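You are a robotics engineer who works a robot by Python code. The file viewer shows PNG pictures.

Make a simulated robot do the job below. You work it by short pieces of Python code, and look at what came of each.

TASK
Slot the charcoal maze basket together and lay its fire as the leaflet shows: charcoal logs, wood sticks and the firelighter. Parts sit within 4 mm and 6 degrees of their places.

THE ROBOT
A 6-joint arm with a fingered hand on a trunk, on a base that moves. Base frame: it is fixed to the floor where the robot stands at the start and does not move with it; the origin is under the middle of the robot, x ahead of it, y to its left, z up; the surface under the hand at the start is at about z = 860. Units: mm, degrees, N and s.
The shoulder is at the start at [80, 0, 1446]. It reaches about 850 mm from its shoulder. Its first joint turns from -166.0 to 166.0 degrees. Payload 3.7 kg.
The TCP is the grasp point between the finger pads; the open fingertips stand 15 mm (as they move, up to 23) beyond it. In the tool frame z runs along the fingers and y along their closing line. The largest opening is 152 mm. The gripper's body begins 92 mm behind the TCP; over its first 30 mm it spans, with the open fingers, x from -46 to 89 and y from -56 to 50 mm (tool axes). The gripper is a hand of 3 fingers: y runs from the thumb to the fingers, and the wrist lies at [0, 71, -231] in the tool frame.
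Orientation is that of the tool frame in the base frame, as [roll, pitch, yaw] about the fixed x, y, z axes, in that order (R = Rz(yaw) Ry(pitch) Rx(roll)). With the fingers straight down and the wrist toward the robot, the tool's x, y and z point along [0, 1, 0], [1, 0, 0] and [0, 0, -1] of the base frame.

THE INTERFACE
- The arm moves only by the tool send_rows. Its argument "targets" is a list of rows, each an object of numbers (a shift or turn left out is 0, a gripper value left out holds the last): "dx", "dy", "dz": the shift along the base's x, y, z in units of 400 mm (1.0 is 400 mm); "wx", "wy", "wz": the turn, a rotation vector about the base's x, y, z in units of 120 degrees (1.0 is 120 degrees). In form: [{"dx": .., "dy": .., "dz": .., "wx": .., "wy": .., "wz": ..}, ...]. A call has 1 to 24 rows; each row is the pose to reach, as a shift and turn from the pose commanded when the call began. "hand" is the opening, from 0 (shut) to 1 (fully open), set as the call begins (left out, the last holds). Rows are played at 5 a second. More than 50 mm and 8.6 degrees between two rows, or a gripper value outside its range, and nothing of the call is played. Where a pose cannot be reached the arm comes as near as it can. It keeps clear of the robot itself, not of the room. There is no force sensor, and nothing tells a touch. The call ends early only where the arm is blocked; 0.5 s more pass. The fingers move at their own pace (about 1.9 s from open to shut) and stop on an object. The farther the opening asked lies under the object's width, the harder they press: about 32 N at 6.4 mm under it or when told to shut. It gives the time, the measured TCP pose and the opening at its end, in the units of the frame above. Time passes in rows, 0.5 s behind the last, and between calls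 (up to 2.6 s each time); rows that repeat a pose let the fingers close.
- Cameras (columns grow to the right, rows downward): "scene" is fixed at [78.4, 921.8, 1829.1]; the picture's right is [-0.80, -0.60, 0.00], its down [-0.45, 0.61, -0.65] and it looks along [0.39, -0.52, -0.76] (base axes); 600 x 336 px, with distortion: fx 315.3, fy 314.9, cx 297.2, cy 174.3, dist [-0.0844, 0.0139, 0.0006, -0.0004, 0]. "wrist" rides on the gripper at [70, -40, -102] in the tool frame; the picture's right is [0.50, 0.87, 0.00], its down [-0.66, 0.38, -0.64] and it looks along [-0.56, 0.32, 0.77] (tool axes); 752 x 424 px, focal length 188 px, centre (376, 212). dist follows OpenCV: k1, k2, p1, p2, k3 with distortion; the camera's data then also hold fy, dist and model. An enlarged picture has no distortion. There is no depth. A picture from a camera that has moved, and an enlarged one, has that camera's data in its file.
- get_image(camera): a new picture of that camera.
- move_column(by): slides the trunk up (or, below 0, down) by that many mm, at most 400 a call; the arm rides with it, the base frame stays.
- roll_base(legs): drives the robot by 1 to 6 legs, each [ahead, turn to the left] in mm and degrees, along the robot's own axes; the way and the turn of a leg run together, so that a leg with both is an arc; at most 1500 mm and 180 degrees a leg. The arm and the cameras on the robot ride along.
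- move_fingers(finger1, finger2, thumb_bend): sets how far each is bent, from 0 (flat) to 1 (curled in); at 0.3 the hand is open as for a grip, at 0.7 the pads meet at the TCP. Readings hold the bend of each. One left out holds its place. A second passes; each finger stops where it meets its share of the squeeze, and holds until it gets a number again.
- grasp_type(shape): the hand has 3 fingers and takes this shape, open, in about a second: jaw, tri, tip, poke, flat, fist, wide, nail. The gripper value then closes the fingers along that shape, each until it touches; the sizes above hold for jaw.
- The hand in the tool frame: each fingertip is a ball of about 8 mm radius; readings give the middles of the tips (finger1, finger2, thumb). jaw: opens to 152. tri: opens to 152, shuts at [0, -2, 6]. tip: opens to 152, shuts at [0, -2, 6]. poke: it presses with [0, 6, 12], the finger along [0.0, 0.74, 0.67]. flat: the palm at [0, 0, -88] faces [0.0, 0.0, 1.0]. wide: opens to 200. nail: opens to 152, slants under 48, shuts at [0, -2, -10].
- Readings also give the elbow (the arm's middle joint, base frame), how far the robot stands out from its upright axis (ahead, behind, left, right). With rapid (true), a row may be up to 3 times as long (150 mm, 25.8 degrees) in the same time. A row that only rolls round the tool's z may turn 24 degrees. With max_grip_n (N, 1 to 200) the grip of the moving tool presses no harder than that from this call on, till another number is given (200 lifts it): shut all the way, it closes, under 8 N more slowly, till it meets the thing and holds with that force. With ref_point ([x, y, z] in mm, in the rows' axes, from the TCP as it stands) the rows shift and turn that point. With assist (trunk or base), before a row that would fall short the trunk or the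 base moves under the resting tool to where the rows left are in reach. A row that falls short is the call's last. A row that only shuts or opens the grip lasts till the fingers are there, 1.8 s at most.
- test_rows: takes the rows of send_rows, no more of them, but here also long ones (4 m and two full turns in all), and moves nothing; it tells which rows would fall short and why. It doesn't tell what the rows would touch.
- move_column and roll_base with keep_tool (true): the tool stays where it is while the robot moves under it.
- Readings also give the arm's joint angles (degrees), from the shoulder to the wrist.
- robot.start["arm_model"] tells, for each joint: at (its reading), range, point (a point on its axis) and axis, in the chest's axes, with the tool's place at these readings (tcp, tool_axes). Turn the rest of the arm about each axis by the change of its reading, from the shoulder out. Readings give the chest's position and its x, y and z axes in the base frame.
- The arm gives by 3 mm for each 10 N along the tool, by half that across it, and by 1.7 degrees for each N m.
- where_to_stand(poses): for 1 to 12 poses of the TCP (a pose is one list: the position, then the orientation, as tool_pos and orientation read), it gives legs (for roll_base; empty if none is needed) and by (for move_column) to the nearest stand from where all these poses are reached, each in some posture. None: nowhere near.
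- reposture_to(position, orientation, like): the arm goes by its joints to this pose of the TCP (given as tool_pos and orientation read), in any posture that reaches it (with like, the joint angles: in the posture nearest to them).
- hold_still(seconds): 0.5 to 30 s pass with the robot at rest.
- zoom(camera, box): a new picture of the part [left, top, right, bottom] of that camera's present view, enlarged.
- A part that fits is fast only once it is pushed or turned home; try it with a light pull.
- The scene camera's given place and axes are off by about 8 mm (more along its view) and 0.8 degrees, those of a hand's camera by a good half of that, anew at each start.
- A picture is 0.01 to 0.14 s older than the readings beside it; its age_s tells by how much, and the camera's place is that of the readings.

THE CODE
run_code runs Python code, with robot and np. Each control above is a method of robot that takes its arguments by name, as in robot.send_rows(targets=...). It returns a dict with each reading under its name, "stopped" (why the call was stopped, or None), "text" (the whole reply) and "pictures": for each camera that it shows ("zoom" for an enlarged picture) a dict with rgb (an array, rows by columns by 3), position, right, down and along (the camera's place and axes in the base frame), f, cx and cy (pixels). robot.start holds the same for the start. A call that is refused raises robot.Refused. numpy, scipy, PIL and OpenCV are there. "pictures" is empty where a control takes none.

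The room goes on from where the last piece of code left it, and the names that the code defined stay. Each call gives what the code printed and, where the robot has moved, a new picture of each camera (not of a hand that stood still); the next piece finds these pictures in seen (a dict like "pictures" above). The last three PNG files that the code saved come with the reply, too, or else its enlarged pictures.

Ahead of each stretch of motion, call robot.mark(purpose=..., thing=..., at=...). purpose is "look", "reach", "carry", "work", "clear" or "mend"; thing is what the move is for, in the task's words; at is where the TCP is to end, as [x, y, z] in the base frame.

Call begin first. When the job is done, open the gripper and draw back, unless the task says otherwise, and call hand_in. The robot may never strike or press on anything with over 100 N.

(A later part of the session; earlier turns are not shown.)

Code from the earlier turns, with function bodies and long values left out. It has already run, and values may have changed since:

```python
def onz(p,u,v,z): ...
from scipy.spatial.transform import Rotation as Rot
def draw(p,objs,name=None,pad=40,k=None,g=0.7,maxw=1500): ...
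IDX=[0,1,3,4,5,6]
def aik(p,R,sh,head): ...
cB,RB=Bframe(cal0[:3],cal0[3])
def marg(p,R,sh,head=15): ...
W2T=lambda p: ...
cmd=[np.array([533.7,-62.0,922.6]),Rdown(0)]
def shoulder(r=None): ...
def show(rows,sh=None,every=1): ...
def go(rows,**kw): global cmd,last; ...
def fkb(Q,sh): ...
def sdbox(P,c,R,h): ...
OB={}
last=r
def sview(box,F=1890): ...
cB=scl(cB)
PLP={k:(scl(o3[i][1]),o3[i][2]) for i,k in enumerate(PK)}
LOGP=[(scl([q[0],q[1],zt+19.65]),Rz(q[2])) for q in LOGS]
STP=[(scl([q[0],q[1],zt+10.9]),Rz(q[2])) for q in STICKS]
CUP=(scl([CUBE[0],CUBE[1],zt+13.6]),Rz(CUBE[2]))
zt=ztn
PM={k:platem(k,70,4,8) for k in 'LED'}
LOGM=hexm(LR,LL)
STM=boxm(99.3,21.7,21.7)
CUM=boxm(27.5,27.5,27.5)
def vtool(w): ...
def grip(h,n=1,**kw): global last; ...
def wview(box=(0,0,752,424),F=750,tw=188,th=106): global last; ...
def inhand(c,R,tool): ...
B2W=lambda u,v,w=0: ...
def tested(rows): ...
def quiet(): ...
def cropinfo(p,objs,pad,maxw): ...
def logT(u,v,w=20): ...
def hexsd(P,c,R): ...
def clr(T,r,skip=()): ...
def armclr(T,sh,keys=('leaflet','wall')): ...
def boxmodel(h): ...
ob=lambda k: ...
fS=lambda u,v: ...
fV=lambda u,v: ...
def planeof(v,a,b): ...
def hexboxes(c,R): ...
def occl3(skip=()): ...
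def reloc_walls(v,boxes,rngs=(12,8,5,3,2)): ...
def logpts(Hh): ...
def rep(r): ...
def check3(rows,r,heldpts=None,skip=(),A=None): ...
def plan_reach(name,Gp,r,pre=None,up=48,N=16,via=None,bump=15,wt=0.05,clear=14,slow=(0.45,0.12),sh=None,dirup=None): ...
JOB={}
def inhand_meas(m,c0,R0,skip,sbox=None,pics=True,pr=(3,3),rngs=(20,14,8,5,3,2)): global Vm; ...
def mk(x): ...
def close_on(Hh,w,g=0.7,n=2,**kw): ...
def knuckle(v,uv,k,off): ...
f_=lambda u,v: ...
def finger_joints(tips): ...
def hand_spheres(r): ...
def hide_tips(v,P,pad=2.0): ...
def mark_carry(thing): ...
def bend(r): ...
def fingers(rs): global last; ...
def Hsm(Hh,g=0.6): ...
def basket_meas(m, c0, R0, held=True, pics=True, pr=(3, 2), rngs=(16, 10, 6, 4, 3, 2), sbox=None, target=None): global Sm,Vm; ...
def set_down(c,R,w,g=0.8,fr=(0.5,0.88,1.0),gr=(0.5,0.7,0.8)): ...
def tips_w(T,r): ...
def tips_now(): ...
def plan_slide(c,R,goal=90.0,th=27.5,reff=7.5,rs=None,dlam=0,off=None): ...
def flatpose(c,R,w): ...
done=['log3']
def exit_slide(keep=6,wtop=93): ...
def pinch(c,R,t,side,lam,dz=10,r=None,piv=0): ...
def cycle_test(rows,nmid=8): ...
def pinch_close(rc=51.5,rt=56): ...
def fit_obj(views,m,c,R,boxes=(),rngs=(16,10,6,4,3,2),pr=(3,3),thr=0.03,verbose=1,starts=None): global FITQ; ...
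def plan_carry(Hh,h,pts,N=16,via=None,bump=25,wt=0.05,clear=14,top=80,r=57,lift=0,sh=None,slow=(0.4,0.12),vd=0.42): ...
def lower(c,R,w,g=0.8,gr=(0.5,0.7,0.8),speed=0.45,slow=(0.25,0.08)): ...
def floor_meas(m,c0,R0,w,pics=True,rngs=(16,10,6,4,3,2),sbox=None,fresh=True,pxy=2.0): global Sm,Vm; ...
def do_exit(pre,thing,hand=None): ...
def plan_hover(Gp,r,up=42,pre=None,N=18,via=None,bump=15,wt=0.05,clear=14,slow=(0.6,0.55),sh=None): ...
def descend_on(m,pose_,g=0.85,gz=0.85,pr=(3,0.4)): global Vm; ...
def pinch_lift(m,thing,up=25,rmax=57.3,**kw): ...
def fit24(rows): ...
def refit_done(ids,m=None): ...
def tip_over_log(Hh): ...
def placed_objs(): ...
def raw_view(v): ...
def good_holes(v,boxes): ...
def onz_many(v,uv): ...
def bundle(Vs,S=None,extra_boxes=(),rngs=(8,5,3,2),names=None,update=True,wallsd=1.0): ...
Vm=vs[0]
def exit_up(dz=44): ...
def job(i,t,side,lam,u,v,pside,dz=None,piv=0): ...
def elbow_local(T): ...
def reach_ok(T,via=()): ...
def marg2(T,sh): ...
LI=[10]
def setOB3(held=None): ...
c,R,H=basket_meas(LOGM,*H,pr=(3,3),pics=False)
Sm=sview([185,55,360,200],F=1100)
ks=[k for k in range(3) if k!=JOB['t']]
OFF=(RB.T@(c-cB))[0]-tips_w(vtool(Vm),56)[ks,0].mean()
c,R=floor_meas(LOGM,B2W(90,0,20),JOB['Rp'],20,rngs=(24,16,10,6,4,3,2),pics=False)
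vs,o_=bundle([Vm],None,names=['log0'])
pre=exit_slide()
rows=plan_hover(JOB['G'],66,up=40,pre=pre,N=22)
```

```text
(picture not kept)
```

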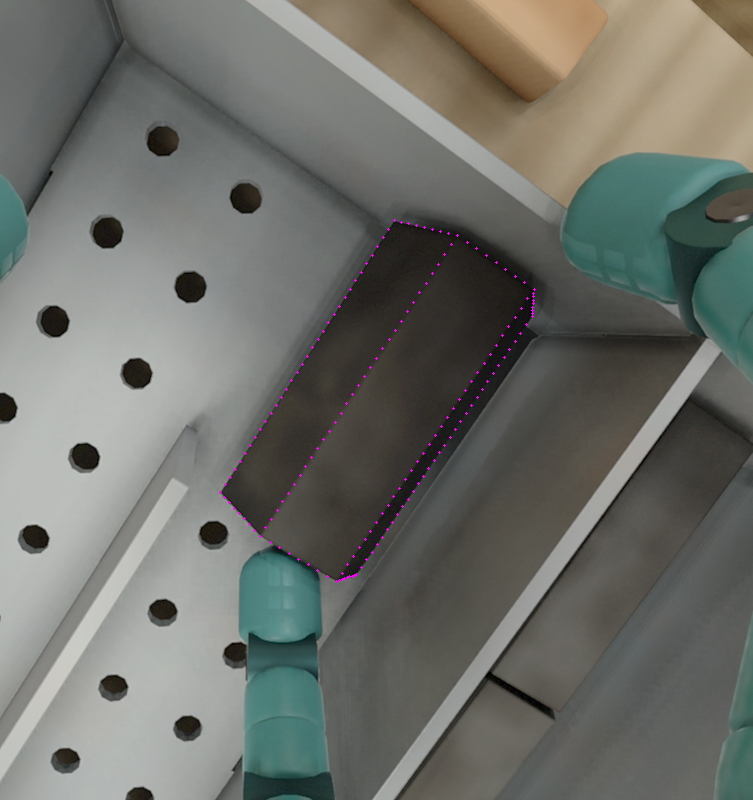

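```python
tested(rows)
robot.mark(purpose='reach',thing='charcoal log',at=JOB['G'][0].tolist())
go(rows,hand=116/152)
H=descend_on(LOGM,LOGP[JOB['i']])
```

```text
t 209.0 pos [354.9 432.1 939. ] err [ 0.53 -1.51  1.18] rot [ 0.   -0.1   0.05] w 113.7 stop None
  r [65.94 65.96 65.1 ] z [6.4 6.8 5.8] q [ -75.   -8.  112.   44. -110.   89.]
obj corr [-0.09  0.76 -0.13 -0.68  0.28  0.09] score 84 n 151 inl 0.85
seen off by [ 0.7   1.31 -0.92] yaw 0.07904121429447741
t 210.2 pos [355.4 432.9 895.1] err [ 0.43 -1.8  -1.94] rot [ 0.   -0.1  -0.01] w 113.7 stop None
  r [65.94 65.96 65.1 ] z [6.4 6.8 5.8] q [ -75.   -8.  103.   42. -103.   83.]
obj corr [ 0.62 -0.69  0.85 -1.32  0.11 -0.01] score 87 n 152 inl 0.82
in hand - plan [ 0.47  0.04 -1.53] (object axes [-0.47  0.09  1.53] ) rot [-1.38 -0.09 -0.02]
at 210 s; pictures: scene, wrist, a.png
```

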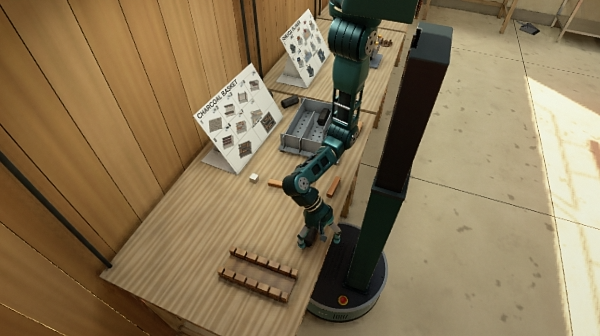

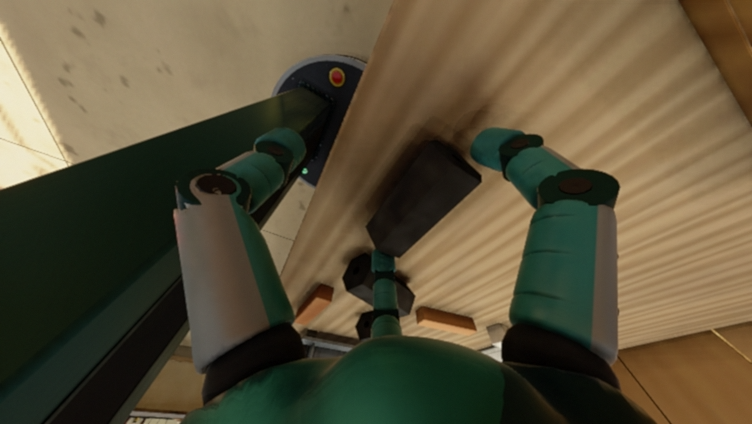

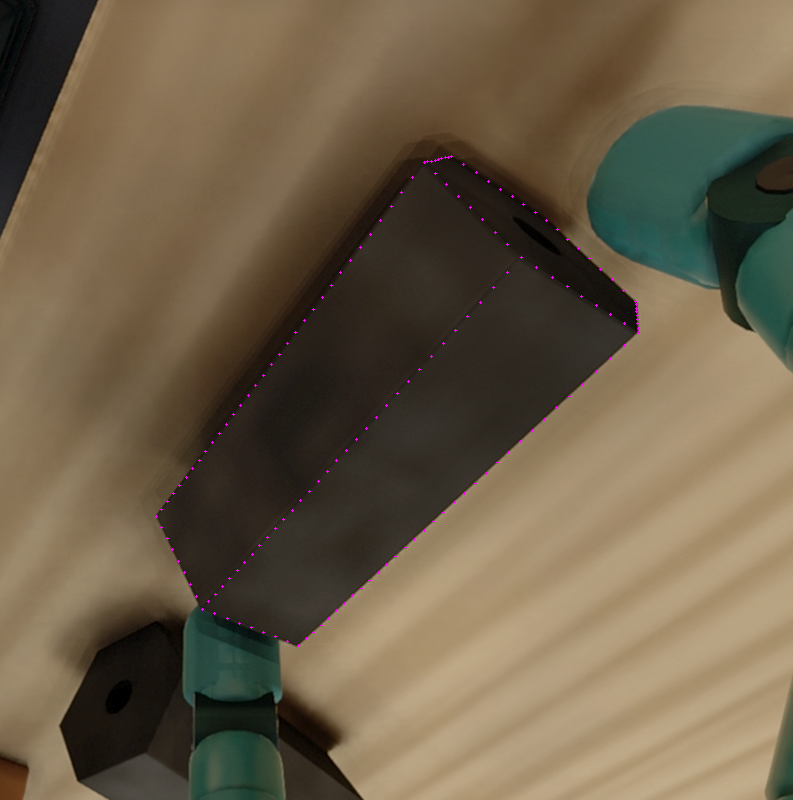

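```python
H=pinch_lift(LOGM,'charcoal log',up=30)
rows=plan_carry(H,86,logpts(H),N=22,slow=(0.45,0.45),clear=22,top=86); show(rows,every=3); tested(rows)
```

```text
t 211.3 pos [355.3 433.  895. ] err [ 0.33 -1.7  -2.04] rot [ 0.1  -0.08 -0.01] w 83.4 stop None
  r [55.97 57.08 57.7 ] z [5.8 6.1 6.5] q [ -75.   -8.  103.   42. -103.   83.]
  bend [0.45, 0.45, 0.44]
obj corr [ 1.46 -1.97 -0.67 -0.02 -0.97 -0.22] score 79 n 126 inl 0.85
in hand - plan [-0.04 -1.07 -1.69] (object axes [ 0.04 -1.01  1.73] ) rot [-1.41 -1.32 -0.24]
t 212.4 pos [355.7 432.7 926.3] err [ 0.73 -2.   -0.74] rot [ 0.07  0.02 -0.01] w 83.7 stop None
  r [55.97 57.08 57.7 ] z [5.8 6.1 6.5] q [ -75.   -8.  110.   43. -108.   87.]
obj corr [ 0.55 -0.17  1.5  -0.79  0.96  0.58] score 109 n 129 inl 0.92
in hand - plan [-0.13 -1.7  -2.13] (object axes [ 0.13 -1.63  2.19] ) rot [-2.25 -0.5   0.36]
free: {'len': 571.6, 'rot': 177.0, 'tilt': 2.4, 'clear': 15.7, 'ends': 15.7, 'mid': 21.2, 'jm': 4.0}
22 rows
clear: 32h:table 35log5 31h:log5 24h:log5 24h:log5 28h:log5 31h:log5 35h:log5 39h:log5 45h:log4 44h:log4 47h:log4 52h:log4 49h:L1 33h:L1 24h:E1 25h:E1 26h:E1 26h:E1 26h:E1 28h:D1 28h:D1
0 [357. 434. 933.] T [ 49. 327.] yaw 9 tilt 2 (array([ -74.,   -9.,  112.,   44., -106.,   92.]), 9)
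3 [421. 410. 959.] T [105. 287.] yaw -16 tilt 2 (array([ -55.,  -16.,  124.,   44., -106.,   99.]), 9)
6 [496. 370. 969.] T [166. 229.] yaw -41 tilt 2 (array([ -29.,  -21.,  129.,   44., -108.,   99.]), 7)
9 [564. 322. 977.] T [220. 165.] yaw -66 tilt 1 (array([  -3.,  -20.,  131.,   44., -110.,  100.]), 5)
12 [626. 261. 991.] T [264.  90.] yaw -92 tilt 1 (array([  19.,  -15.,  131.,   44., -111.,  106.]), 4)
15 [ 677.  186. 1010.] T [293.   4.] yaw -117 tilt 0 (array([  36.,   -9.,  130.,   43., -109.,  115.]), 6)
18 [ 719.  104. 1011.] T [313. -86.] yaw -142 tilt 1 (array([  46.,   -1.,  122.,   38., -101.,  125.]), 14)
21 [ 737.   64. 1001.] T [ 320. -129.] yaw -163 tilt 1 (array([ 49.,   0., 118.,  30., -90., 137.]), 25)
at 212 s; pictures: scene, wrist, z.png, a.png
```

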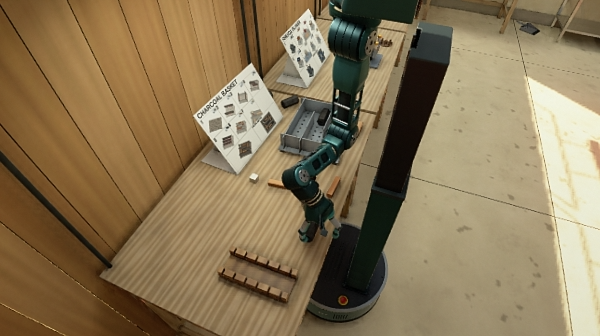

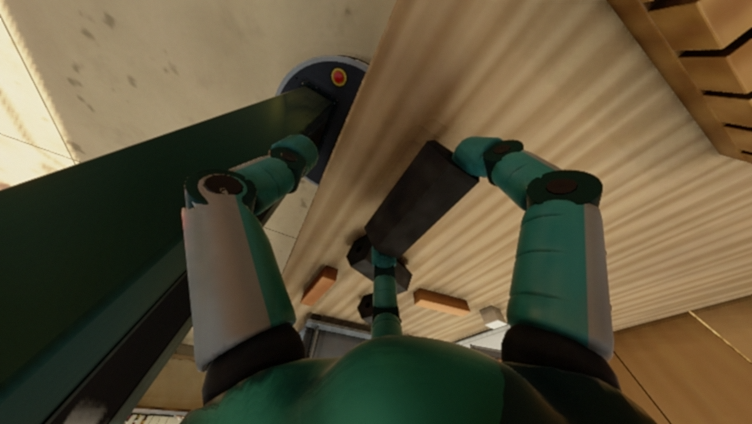

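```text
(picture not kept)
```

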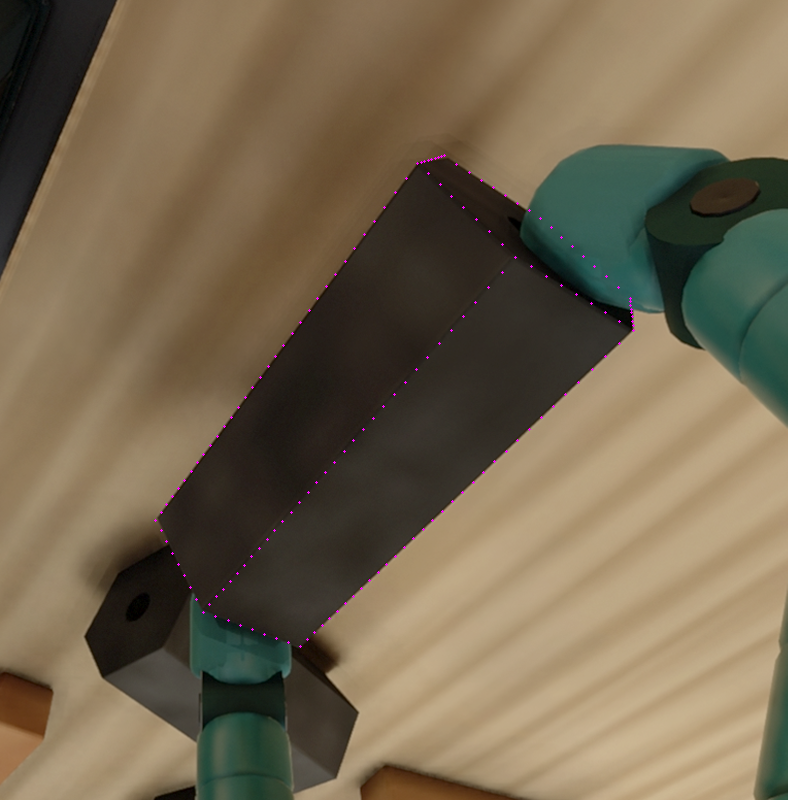

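```python
def held_meas(m,Hh,pics=False):
    # allows for a slide in the grip
    Hs=[Hh]; V=wview((0,0,752,370)); pt,Rt=V['tool']; c0,R0=pt+Rt@Hh[0],Rt@Hh[1]; rg=(16,10,6,4,3,2)
    c,R=fit_obj([V],m,c0,R0,boxes=occl3((JOB['name'],)),pr=([1,1,5],[2.5,1.2,1]),starts=[(np.zeros(6),rg),(np.zeros(6),rg[2:]),(np.r_[0,0,-5,0,0,0],rg),(np.r_[0,0,-9,0,0,0],rg)])
    Hn=inhand(c,R,(pt,Rt)); print('moved in the grip',Hh[1].T@(Hn[0]-Hh[0]))
    global Vm
    own=hexboxes(c,R) if m is LOGM else [(c,R,m[0].max(0))]
    Vm=reloc_walls(V,occl3((JOB['name'],))+own); pv,Rv=vtool(Vm); c,R=pv+Rv@Hn[0],Rv@Hn[1]
    print('vision-cmd',RB.T@(pv-cmd[0]),'object uvw',RB.T@(c-cB),'rot',np.degrees(RB.T@Rot.from_matrix(R@JOB['Rp'].T).as_rotvec()))
    if pics: draw(Vm,[(m,c,R)],'a.png',pad=250,maxw=1000,g=0.55)
    else: quiet()
    return c,R,Hn
go(rows)
c,R,H=held_meas(LOGM,H); assert FITQ[3]>0.8 and np.abs((RB.T@(c-cB))[:2]-[JOB['u'],JOB['v']]).max()<5
JOB['v']=74.5; rows=lower(c,R,20.0); JOB['v']=74
go(rows)
c,R,H=held_meas(LOGM,H)
c,R=floor_meas(LOGM,c,R,20,fresh=False)
```

```text
t 217.3 pos [ 737.7   63.8 1000.2] err [ 0.49  0.09 -1.12] rot [-0.19 -0.11  0.06] w 83.9 stop None
  r [55.97 56.23 57.7 ] z [5.8 6.2 6.5] q [ 48.   0. 118.  30. -90. 137.]
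obj corr [-0.27  0.04 -2.13  0.74 -0.15 -0.37] score 102 n 126 inl 0.94
moved in the grip [-0.27  0.04 -2.13]
n 460 med 0.46 inl 0.72 sd 
cam corr [ 0.48  2.12 -0.72 -0.2   0.12  0.1 ]
vision-cmd [-1.24 -0.12 -0.27] object uvw [-58.77  73.83 103.67] rot [ 0.   -0.21 -0.27]
move [  0.56   0.54 -83.67] [-0.    0.15  0.22]
t 218.9 pos [738.8  63.3 918.2] err [ 0.91 -0.06  0.55] rot [0.06 0.28 0.04] w 83.9 stop None
  r [55.97 56.23 57.7 ] z [5.8 6.2 6.5] q [ 48.  -2. 102.  32. -74. 128.]
obj corr [-0.05  0.27  0.14  1.78  0.12  0.15] score 70 n 75 inl 0.97
moved in the grip [-0.05  0.27  0.14]
n 322 med 0.51 inl 0.7 sd 
cam corr [ 1.3  -0.03  0.02 -0.14  0.1   0.07]
vision-cmd [-0.53  0.54  0.56] object uvw [-57.58  74.74  21.01] rot [-1.87  0.3  -0.01]
obj corr [-0.07 -0.42  0.36  0.09 -0.06  0.11] score 32 n 74 inl 0.51
object uvw [-57.51  75.17  20.36] rot [-0.09  0.04  0.1 ]
at 219 s; pictures: scene, wrist, z.png, a.png
```

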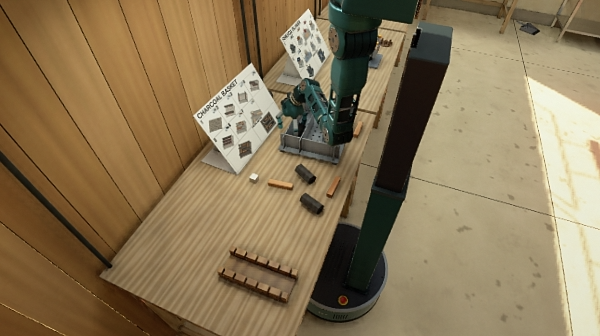

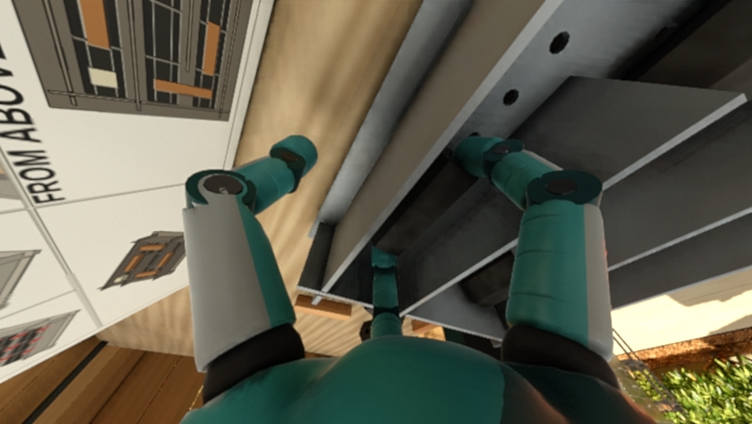

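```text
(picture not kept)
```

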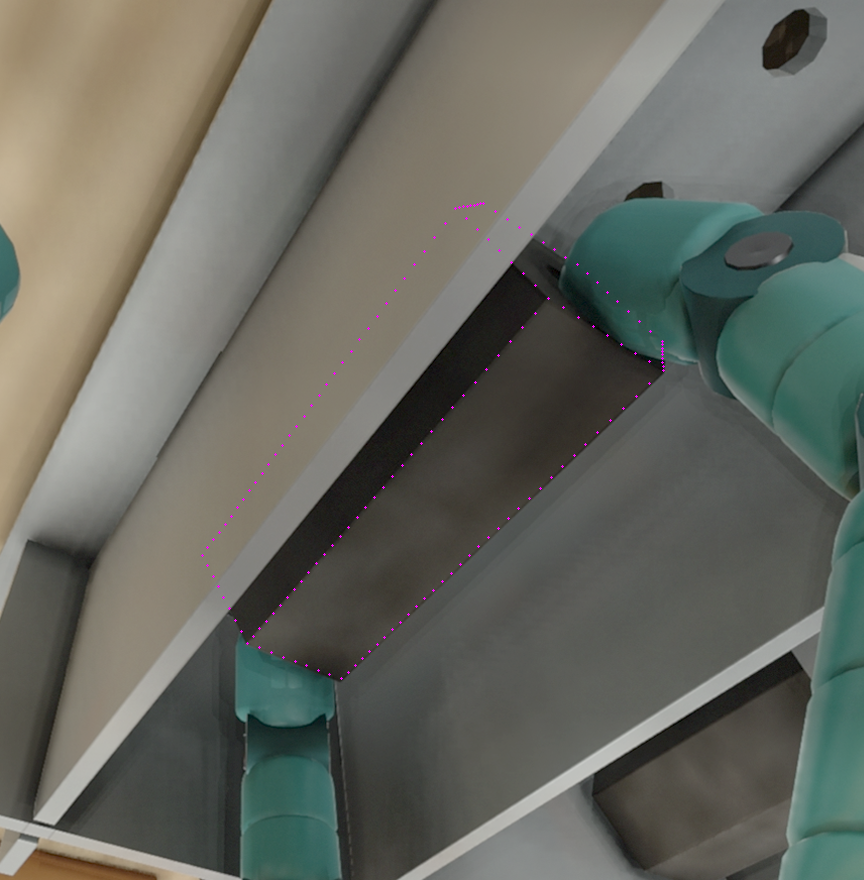

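```python
def release_plan(c,R,goal=89.6,reff=8.2):
    ks=[k for k in range(3) if k!=JOB['t']]; OFF=(RB.T@(c-cB))[0]-tips_w(vtool(Vm),56)[ks,0].mean(); print('offset',OFF)
    rows=plan_slide(c,R,goal=goal,reff=reff); tested(rows)
    robot.mark(purpose='work',thing='charcoal log',at=rows[-1][0].tolist())
    grip(109/152)
    c,R=floor_meas(LOGM,c,R,20)
    return c,R,plan_slide(c,R,goal=goal,reff=reff,off=np.clip(OFF,-1,1))[1:]
c,R,rows=release_plan(c,R)
```

```text
offset 0.28563111560526266
I 0 tip offset 0.4 from -3.7 to -38.6 tip v 70.7 -> 77.0 -> 75.8
clear: 4E1 4E1 7E1 14E1 12E1 10E1 6E1 6E1
W to log [2.8, 8.8, 20.3, 29.9, 35.6, 35.6, 35.6] joint margin [41, 36, 31, 26, 23, 22, 22, 22] max turn 6.5
t 220.2 pos [738.9  63.2 918.3] err [ 1.01 -0.16  0.65] rot [ 0.06  0.28 -0.06] w 107.9 stop None
  r [61.47 62.73 62.7 ] z [7.8 7.2 7. ] q [ 48.  -2. 102.  32. -74. 128.]
n 321 med 0.5 inl 0.76 sd 
cam corr [ 1.36  0.13 -0.01 -0.15  0.12  0.08]
vision-cmd [-0.49  0.56  0.62]
obj corr [ 0.33  1.51 -0.07  0.06  0.08 -0.13] score 79 n 90 inl 0.98
object uvw [-57.84  73.65  19.93] rot [-0.06 -0.1  -0.03]
I 0 tip offset 0.3 from -3.7 to -38.6 tip v 70.7 -> 73.1 -> 73.4
clear: 4E1 4E1 7E1 14E1 12E1 10E1 6E1 6E1
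W to log [2.6, 9.1, 20.8, 30.4, 36.2, 36.2, 36.2] joint margin [41, 35, 30, 26, 23, 21, 21, 21] max turn 6.5
at 220 s; pictures: scene, wrist, a.png
```

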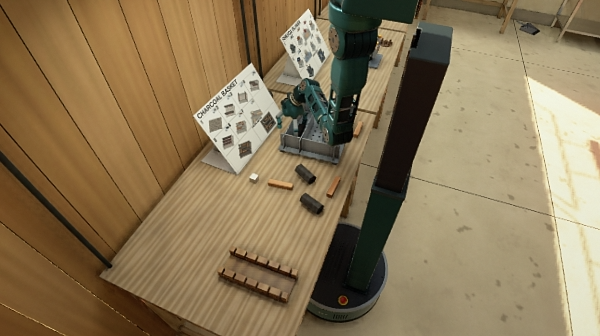

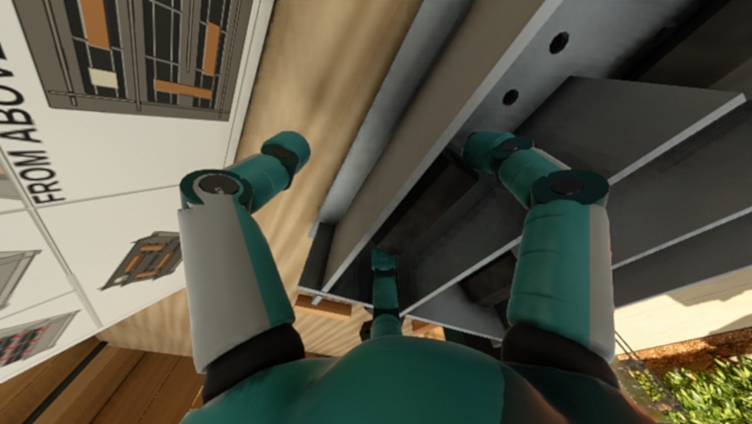

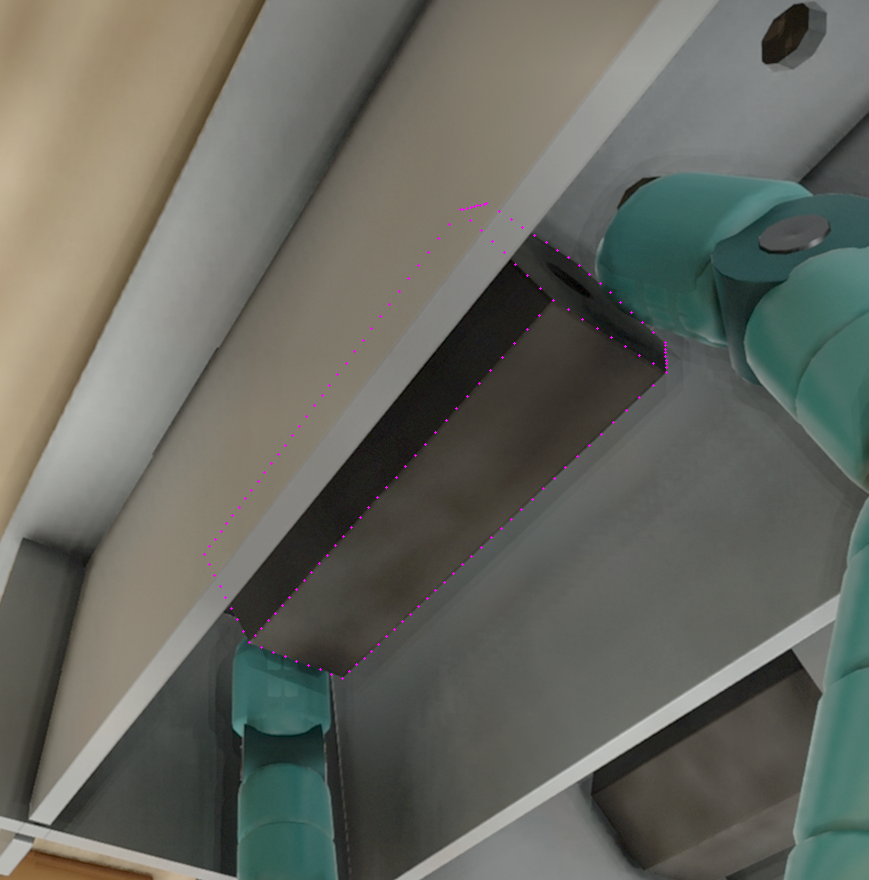

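```python
go(rows)
c,R=floor_meas(LOGM,B2W(-90,74,20),JOB['Rp'],20,rngs=(24,16,10,6,4,3,2),pics=False)
LOGP[6]=flatpose(c,R,20); done.append('log6')
vs,o_=bundle([Vm],sview([275,95,350,170]),names=['log6']); draw(vs[0],o_[6:],'a.png',pad=250,maxw=1000,g=0.55)
pre=exit_slide(); LI[0]=0; setOB3(); sh0=shoulder()
for i,side,u,lams in((7,1,0,(10,15,20)),(7,1,58,(10,15,20)),(8,-1,58,(15,20,25)),(8,-1,0,(20,25))):
  for lam in lams:
    s=''
    for dzs in(60,120,180,220,260):
        shh=(sh0[0]-[0,0,dzs],sh0[1]); P=pinch(*LOGP[i],2,side,lam); Q=pinch(*logT(u,74),2,1,lam)
        s+=' | %3.0f %3.0f; %3.0f %3.0f'%(marg2(P,shh)[0],marg2((P[0]+[0,0,60],P[1]),shh)[0],marg2(Q,shh)[0],marg2((Q[0]+[0,0,86],Q[1]),shh)[0])
    print(i,u,lam,s,' pick clr %.0f %s'%clr(P,66,skip=('log%d'%i,'table')),' T in %.0f %s'%clr(P,[66,66,30],skip=('log%d'%i,'table')),' place %.0f %s'%clr(Q,62.5,skip=('log6',)))
LI[0]=10
```

```text
t 221.9 pos [732.3  88.4 945.5] err [-0.48 -0.52  1.01] rot [-0.01  0.25 -0.12] w 109.2 stop None
  r [61.88 62.73 62.7 ] z [4.8 7.2 7. ] q [ 56.  10.  88.  48. -93. 137.]
n 337 med 0.38 inl 0.8 sd 
cam corr [1.05 1.08 0.33 0.07 0.08 0.05]
vision-cmd [-0.87  0.22  1.46]
obj corr [-0.16  0.15 -0.12  0.03  0.12 -1.07] score 64 n 76 inl 0.95
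object uvw [-89.84  73.85  19.88] rot [-0.03 -0.14 -1.07]
holes [0]
n 845 med 0.19 inl 0.92 sd 
cam [0.76 1.23 0.09 0.12 0.1  0.05]
walls {'L1': [-0.1, 0.1, 0.1, 0.0], 'L2': [0.1, -0.0, -0.0, 0.0], 'E1': [0.1, 0.0, 0.3, -0.0], 'E2': [0.5, -0.0, -0.2, 0.0], 'D1': [0.1, 0.2, -0.3, 0.0], 'D2': [-0.1, -0.4, 0.2, -0.0]}
  log6 [-89.1  73.8  20. ] yaw -1.1
7 0 10  |  10  16;  29  17 |  16  11;  21   8 |  11   9;  12  -1 |   9   7;   6  -6 |   8   6;   0 -10  pick clr 31 leaflet  T in 31 leaflet  place 10 D1
7 0 15  |  16  17;  27  20 |  17  13;  24  11 |  13   9;  15   3 |  10   7;   9  -2 |   8   6;   4  -6  pick clr 29 leaflet  T in 29 leaflet  place 6 D1
7 0 20  |  20  20;  26  22 |  20  14;  26  15 |  14  10;  18   7 |  11   8;  13   3 |   9   6;   8  -1  pick clr 28 leaflet  T in 28 leaflet  place 1 D1
7 58 10  |  10  16;  30  18 |  16  11;  21  10 |  11   9;  13   2 |   9   7;   8  -2 |   8   6;   3  -6  pick clr 31 leaflet  T in 31 leaflet  place 4 E2
7 58 15  |  16  17;  31  20 |  17  13;  23  12 |  13   9;  16   5 |  10   7;  11   1 |   8   6;   6  -2  pick clr 29 leaflet  T in 29 leaflet  place 4 E2
7 58 20  |  20  20;  30  22 |  20  14;  25  15 |  14  10;  18   9 |  11   8;  14   5 |   9   6;  10   2  pick clr 28 leaflet  T in 28 leaflet  place 1 D1
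8 58 15  | -99 -99;  31  20 | -99   0;  23  12 |   0   8;  16   5 |   6  12;  11   1 |  10  14;   6  -2  pick clr -11 post  T in -1 post  place 4 E2
8 58 20  | -99 -99;  30  22 | -99   6;  25  15 |   6  15;  18   9 |  12  19;  14   5 |  17  21;  10   2  pick clr -10 post  T in 6 post  place 1 D1
8 58 25  | -99 -99;  28  24 | -99  11;  26  18 |  11  21;  20  12 |  18  26;  17   9 |  23  22;  13   6  pick clr -9 post  T in 12 post  place -3 D1
8 0 20  | -99 -99;  26  22 | -99   6;  26  15 |   6  15;  18   7 |  12  19;  13   3 |  17  21;   8  -1  pick clr -10 post  T in 6 post  place 1 D1
8 0 25  | -99 -99;  25  24 | -99  11;  26  18 |  11  21;  21  11 |  18  26;  16   7 |  23  22;  12   4  pick clr -9 post  T in 12 post  place -3 D1
at 222 s; pictures: scene, wrist, z.png, a.png
```

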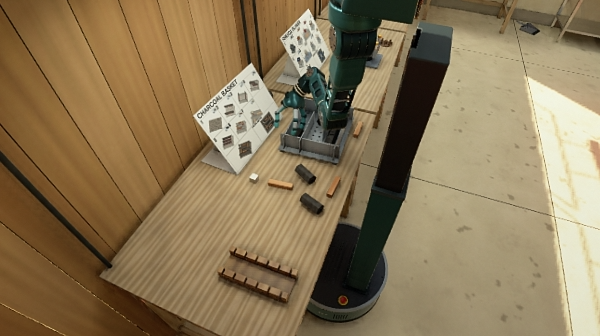

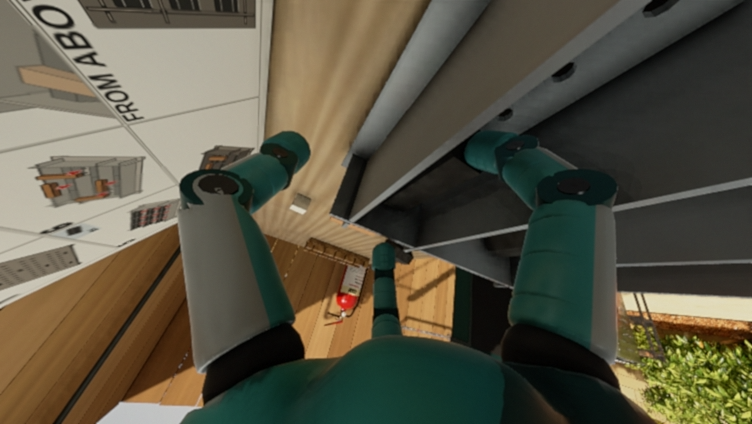

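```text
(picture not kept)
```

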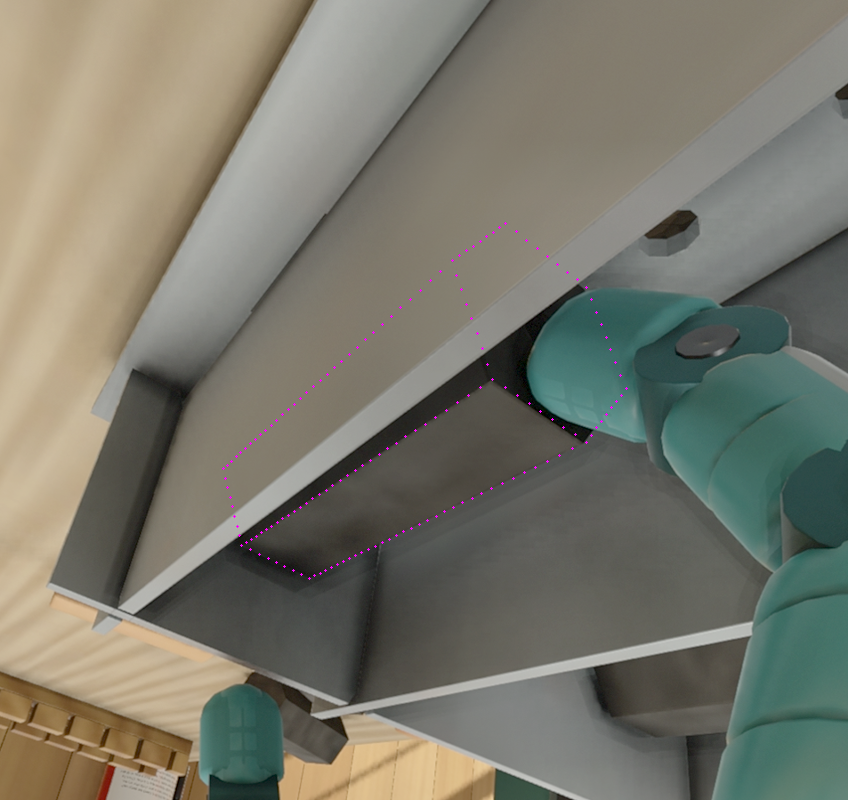

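```python
job(7,2,1,15,58,74,1)
rows=plan_hover(JOB['G'],66,up=62,pre=pre,N=16,slow=(0.45,0.4)); show(rows,every=2); tested(rows)
sh0=shoulder()
for d_ in(0,60,120,180): print(d_,marg(*rows[-1],sh0[0]-[0,0,d_],sh0[1]))
```

```text
psi pick 161 place -163
free: {'len': 305.0, 'rot': 40.5, 'tilt': 15.0, 'clear': 6.8, 'ends': 6.8, 'mid': 13.8, 'jm': 24.7}
11 rows
clear: 4log6 15log6 21D1 28E1 30L1 26L1 18leaflet 18leaflet 28L1 19leaflet 21leaflet
0 [734.  84. 956.] T [ 323. -109.] yaw -163 tilt 23 (array([ 56.,   8.,  95.,  45., -94., 137.]), 21)
2 [735.  81. 981.] T [ 323. -112.] yaw -163 tilt 9 (array([ 51.,   2., 111.,  36., -91., 138.]), 24)
4 [780.  27. 996.] T [ 352. -175.] yaw -170 tilt 6 (array([ 52.,   9., 106.,  33., -85., 140.]), 30)
6 [837. -42. 996.] T [ 390. -257.] yaw 179 tilt 8 (array([ 55.,  18.,  91.,  31., -72., 142.]), 30)
8 [ 899. -108.  986.] T [ 432. -336.] yaw 169 tilt 12 (array([ 54.,  29.,  69.,  29., -54., 144.]), 28)
10 [ 931. -142.  966.] T [ 454. -378.] yaw 161 tilt 15 (array([ 53.,  35.,  52.,  27., -37., 147.]), 25)
0 (np.float64(16.43710634390851), array([ 53.29,  35.18,   0.  ,  51.71,  26.81, -36.5 , 146.66]))
60 (np.float64(17.13224505860478), array([ 53.29,  34.24,   0.  ,  66.51,  20.75, -49.22, 154.87]))
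120 (np.float64(12.416053473702505), array([ 53.29,  36.08,   0.  ,  76.29,  18.01, -60.19, 159.58]))
180 (np.float64(9.04517914464816), array([ 53.29,  39.81,   0.  ,  82.85,  16.58, -70.02, 162.95]))
at 222 s; pictures: scene, wrist
```

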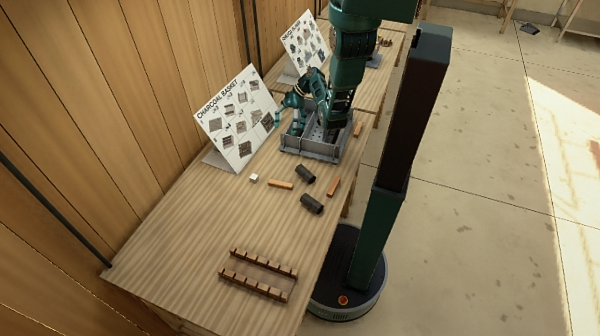

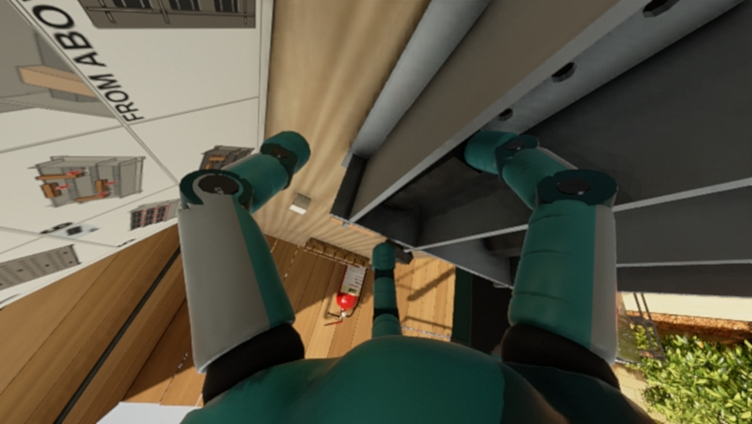

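```python
def armclr(T,sh,skip=('column','table','wall')):
    m,q=marg(*T,*sh)
    if q is None: return (-99,''),0
    _,_,J=fkb(q[IDX][None],sh); J=[j[0] for j in J]
    S=[(J[1]+(J[2]-J[1])*t,65) for t in np.linspace(0,1,8)]+[(J[2]+(J[4]-J[2])*t,55) for t in np.linspace(0,1,12)]
    P=np.array([s[0] for s in S]); r=np.array([s[1] for s in S]); return min(((sdbox(P,*o)-r).min(),k) for k,o in OB.items() if k not in skip),J[2]
setOB3()
Q7=pinch(*logT(58,74),2,1,15); Q7p=pinch(*logT(85,74),2,1,15,dz=38,piv=-27); Q8=pinch(*logT(0,74,40),2,1,25); P8=pinch(*LOGP[8],2,-1,25)
for d_ in(80,120,150,180):
    shh=(sh0[0]-[0,0,d_],sh0[1]); print('down',d_)
    for n,T in(('7 place',Q7),('7 slide',Q7p),('8 place',Q8),('8 hover',(Q8[0]+[0,0,66],Q8[1])),('8 pick',P8)):
        a,e=armclr(T,shh); print('  ',n,'%.0f %s'%a,np.round(e),'margin %.0f'%marg2(T,shh)[0])
for lam in(25,28,31):
    print(lam,[round(aik(*pinch(*LOGP[8],2,-1,lam),sh0[0]-[0,0,d_],sh0[1])[1]) for d_ in(100,120,150,180)])
```

```text
down 80
   7 place 58 fat [ 493.  121. 1071.] margin 29
   7 slide 72 fat [ 459.  172. 1058.] margin 27
   8 place 71 fat [ 454.  170. 1057.] margin 25
   8 hover 61 fat [ 468.  149. 1061.] margin 22
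   8 pick -99  0 margin -99
down 120
   7 place 20 fat [ 500.  112. 1035.] margin 23
   7 slide 35 fat [ 468.  161. 1020.] margin 28
   8 place 35 fat [ 461.  159. 1019.] margin 25
   8 hover 20 fat [ 482.  129. 1027.] margin 18
   8 pick -99  0 margin -99
down 150
   7 place -7 fat [ 507.  103. 1009.] margin 19
   7 slide 8 fat [478. 150. 992.] margin 23
   8 place 7 fat [469. 147. 992.] margin 22
   8 hover -9 fat [ 494.  111. 1003.] margin 14
   8 pick 36 leaflet [ 675.   55. 1138.] margin 6
down 180
   7 place -31 fat [515.  92. 985.] margin 16
   7 slide -19 fat [490. 137. 967.] margin 20
   8 place -20 fat [479. 132. 966.] margin 18
   8 hover -33 fat [507.  91. 983.] margin 11
   8 pick 36 leaflet [ 671.   57. 1101.] margin 11
25 [-10, -1, 11, 23]
28 [-6, 3, 16, 28]
31 [-3, 7, 20, 33]
at 222 s; pictures: none, as the robot has not moved
```

```python
def column(by):
    global last,cmd
    z0=last['chest position'][2]; r=robot.move_column(by=by); last=r; cmd=[cmd[0]+[0,0,by],cmd[1]]; rep(r); print('  chest moved',r['chest position'][2]-z0)
    if r['stopped']: raise RuntimeError(r['text'])
def armcheck(rows,sh=None):
    sh=sh or shoulder(); a=[armclr(x,sh)[0] for x in rows]; print('arm clear %.0f %s'%min(a)); return min(a)[0]
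rows=plan_hover(JOB['G'],66,up=110,pre=pre,N=16,slow=(0.45,0.4)); tested(rows); armcheck(rows)
check3([(rows[-1][0]-[0,0,z],rows[-1][1]) for z in(25,50,70,90,110)],66,A=rows[-1])
robot.mark(purpose='reach',thing='charcoal log',at=JOB['G'][0].tolist())
go(rows,hand=116/152)
column(-70)
V7_=wview((0,0,752,424)); draw(V7_,[(LOGM,*LOGP[7]),(LOGM,*LOGP[8]),ob('post'),ob('leafstand')],'b.png',pad=3000,maxw=1500)
H=descend_on(LOGM,LOGP[JOB['i']])
```

```text
free: {'len': 299.1, 'rot': 40.5, 'tilt': 15.0, 'clear': 6.8, 'ends': 6.8, 'mid': 14.0, 'jm': 18.4}
11 rows
clear: 4log6 14log6 21D1 28E1 32L1 32L1 19leaflet 18leaflet 41leaflet 31leaflet 32leaflet
arm clear 137 fat
clear: 27leaflet 22leaflet 21leaflet 9log7 6log7
t 224.4 pos [ 931.3 -142.2 1016.2] err [ 0.34 -0.32  2.5 ] rot [ 0.29 -0.01  0.16] w 115.5 stop None
  r [66.35 64.96 66.2 ] z [5.8 7.  7. ] q [ 53.  34.  64.  22. -47. 154.]
t 225.8 pos [ 929.8 -141.9  946.7] err [-1.16 -0.02  3.  ] rot [ 0.17 -0.07  0.16] w 115.5 stop None
  r [66.35 64.96 66.2 ] z [5.8 7.  7. ] q [ 53.  34.  65.  22. -47. 154.]
  chest moved -70.59999999999991
obj corr [-1.04 -1.1  -0.41 -0.59 -0.03  0.03] score 143 n 184 inl 0.96
seen off by [ 0.57  1.57 -2.46] yaw -0.11961619693269654
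t 227.0 pos [ 929.3 -140.6  902.5] err [-2.12 -0.01  0.89] rot [ 0.17 -0.07  0.27] w 115.5 stop None
  r [66.35 64.96 66.2 ] z [5.8 7.  7. ] q [ 53.  34.  55.  26. -39. 148.]
obj corr [ 0.15 -1.67  0.73 -0.91 -0.06  0.15] score 149 n 193 inl 0.91
in hand - plan [-0.22 -2.05  0.46] (object axes [-0.22  2.1   0.09] ) rot [-0.91  0.04 -0.16]
at 227 s; pictures: scene, wrist, b.png, a.png
```

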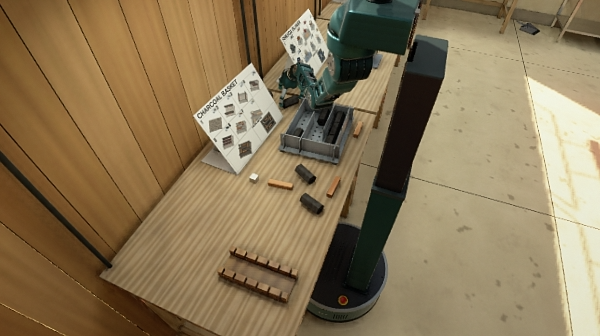

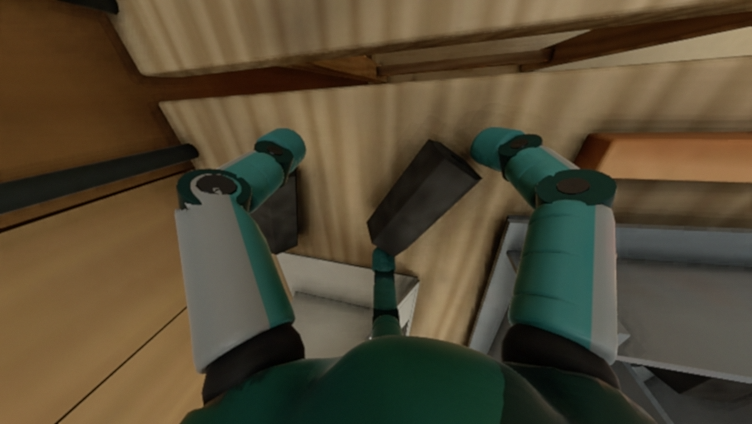

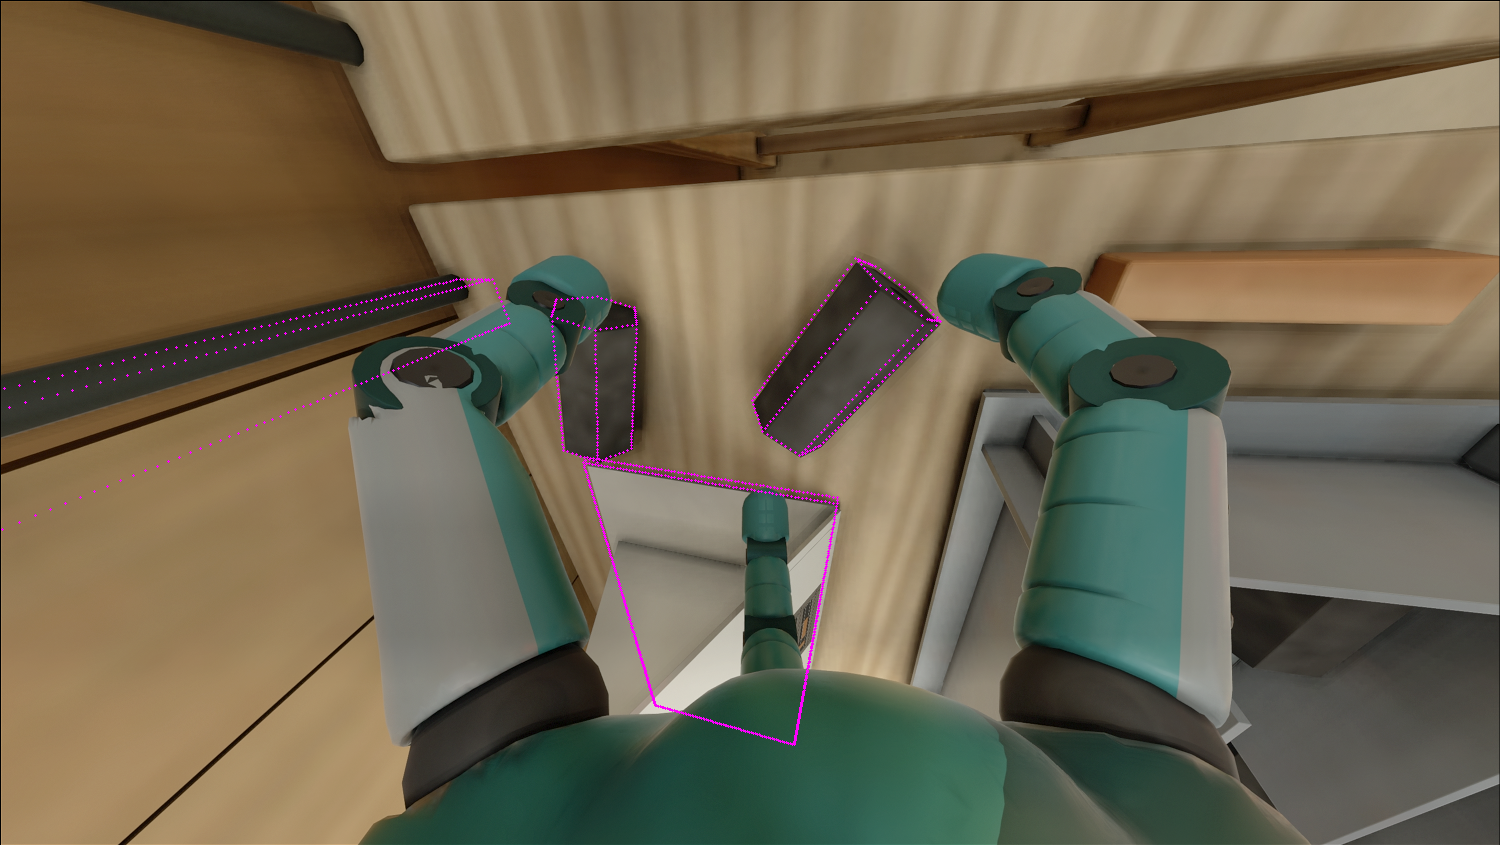

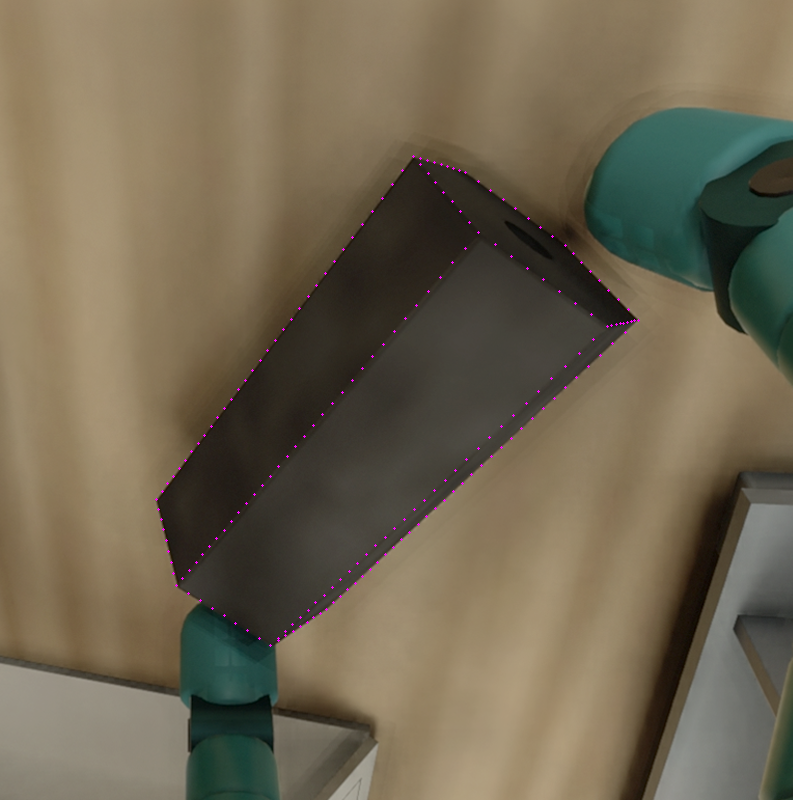

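```python
o3,k3=cropinfo(V7_,[(LOGM,*LOGP[7]),(LOGM,*LOGP[8]),ob('post'),ob('leafstand')],3000,1500); f3=lambda u,v:o3+(np.array([u,v])+.5)/k3-.5
for uv in((468,288),(452,274),(463,299),(410,208),(1300,140)): print(uv,W2T(onz(V7_,*f3(*uv),zt)))
d=cmd[1]@(H[0]-JOB['H0'][0]); T=(cmd[0]+d*[1.1,1.1,0],cmd[1]); go([T])
H=(JOB['H0'][0].copy(),H[1])
H=pinch_lift(LOGM,'charcoal log',up=30)
rows=plan_carry(H,14,logpts(H),N=16,slow=(0.4,0.12),clear=20,top=86); show(rows,every=2); tested(rows); armcheck(rows)
```

```text
(468, 288) [ 657.91 -397.63]
(452, 274) [ 665.39 -405.97]
(463, 299) [ 665.55 -390.98]
(410, 208) [ 674.15 -441.61]
(1300, 140) [ 284.57 -442.35]
t 227.7 pos [ 931.5 -140.3  902.6] err [-2.18  0.84  0.99] rot [0.2  0.02 0.27] w 115.5 stop None
  r [66.35 64.96 66.2 ] z [5.8 7.  7. ] q [ 53.  35.  54.  26. -38. 148.]
t 228.7 pos [ 933.6 -140.5  902. ] err [-0.08  0.64  0.39] rot [ 0.17 -0.07  0.27] w 82.9 stop None
  r [55.85 56.54 58.2 ] z [6.  5.9 7. ] q [ 53.  35.  54.  26. -38. 148.]
  bend [0.45, 0.45, 0.44]
obj corr [-0.62 -2.15  2.3   1.03 -0.01  1.17] score 135 n 164 inl 0.95
in hand - plan [-0.41 -0.45 -1.05] (object axes [-0.41  0.16  1.13] ) rot [0.16 0.11 0.76]
t 229.7 pos [ 933.4 -140.4  933.9] err [-0.28  0.74  2.29] rot [ 0.17 -0.07  0.27] w 82.8 stop None
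  r [55.85 56.54 58.2 ] z [6.  5.9 7. ] q [ 53.  34.  62.  22. -45. 153.]
obj corr [-0.22 -3.05 -3.39  0.1   0.07 -0.02] score 133 n 161 inl 0.94
in hand - plan [-0.52  0.84  3.7 ] (object axes [-0.52  0.15 -3.79] ) rot [0.16 0.31 0.45]
free: {'len': 233.1, 'rot': 36.4, 'tilt': 15.1, 'clear': 16.0, 'ends': 16.0, 'mid': 20.0, 'jm': 18.3}
11 rows
clear: 22leaflet 22leaflet 23h:E2 18h:E2 23h:L1 22h:L1 23h:D1 11h:D1 11h:D1 7E2 6E2
0 [ 928. -137.  953.] T [ 453. -372.] yaw 165 tilt 15 (array([ 54.,  34.,  67.,  25., -51., 149.]), 23)
2 [ 877. -100. 1014.] T [ 413. -324.] yaw 179 tilt 15 (array([ 58.,  28.,  91.,  34., -75., 142.]), 30)
4 [ 794.  -60. 1020.] T [ 344. -263.] yaw -169 tilt 15 (array([ 65.,  19., 108.,  46., -92., 135.]), 23)
6 [771. -48. 999.] T [ 324. -246.] yaw -163 tilt 15 (array([ 68.,  15., 109.,  50., -95., 128.]), 20)
8 [771. -48. 961.] T [ 324. -246.] yaw -163 tilt 15 (array([ 68.,  13., 103.,  50., -90., 122.]), 25)
10 [771. -48. 942.] T [ 324. -246.] yaw -163 tilt 15 (array([ 68.,  12., 100.,  50., -87., 119.]), 28)
arm clear 67 fat
at 230 s; pictures: scene, wrist, z.png, a.png
```

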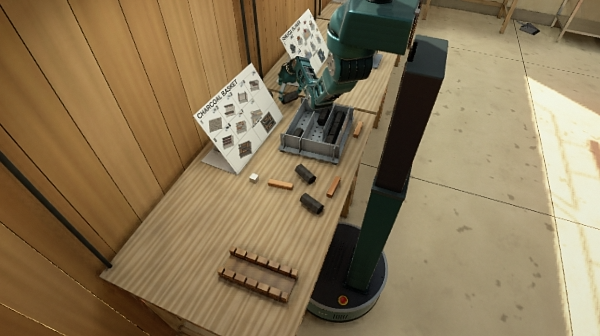

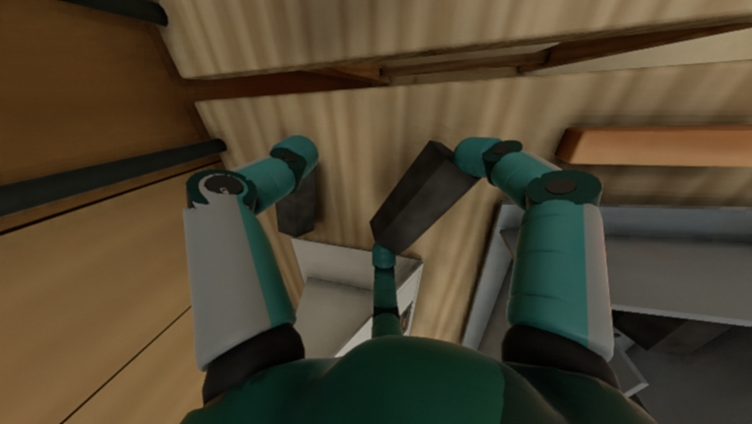

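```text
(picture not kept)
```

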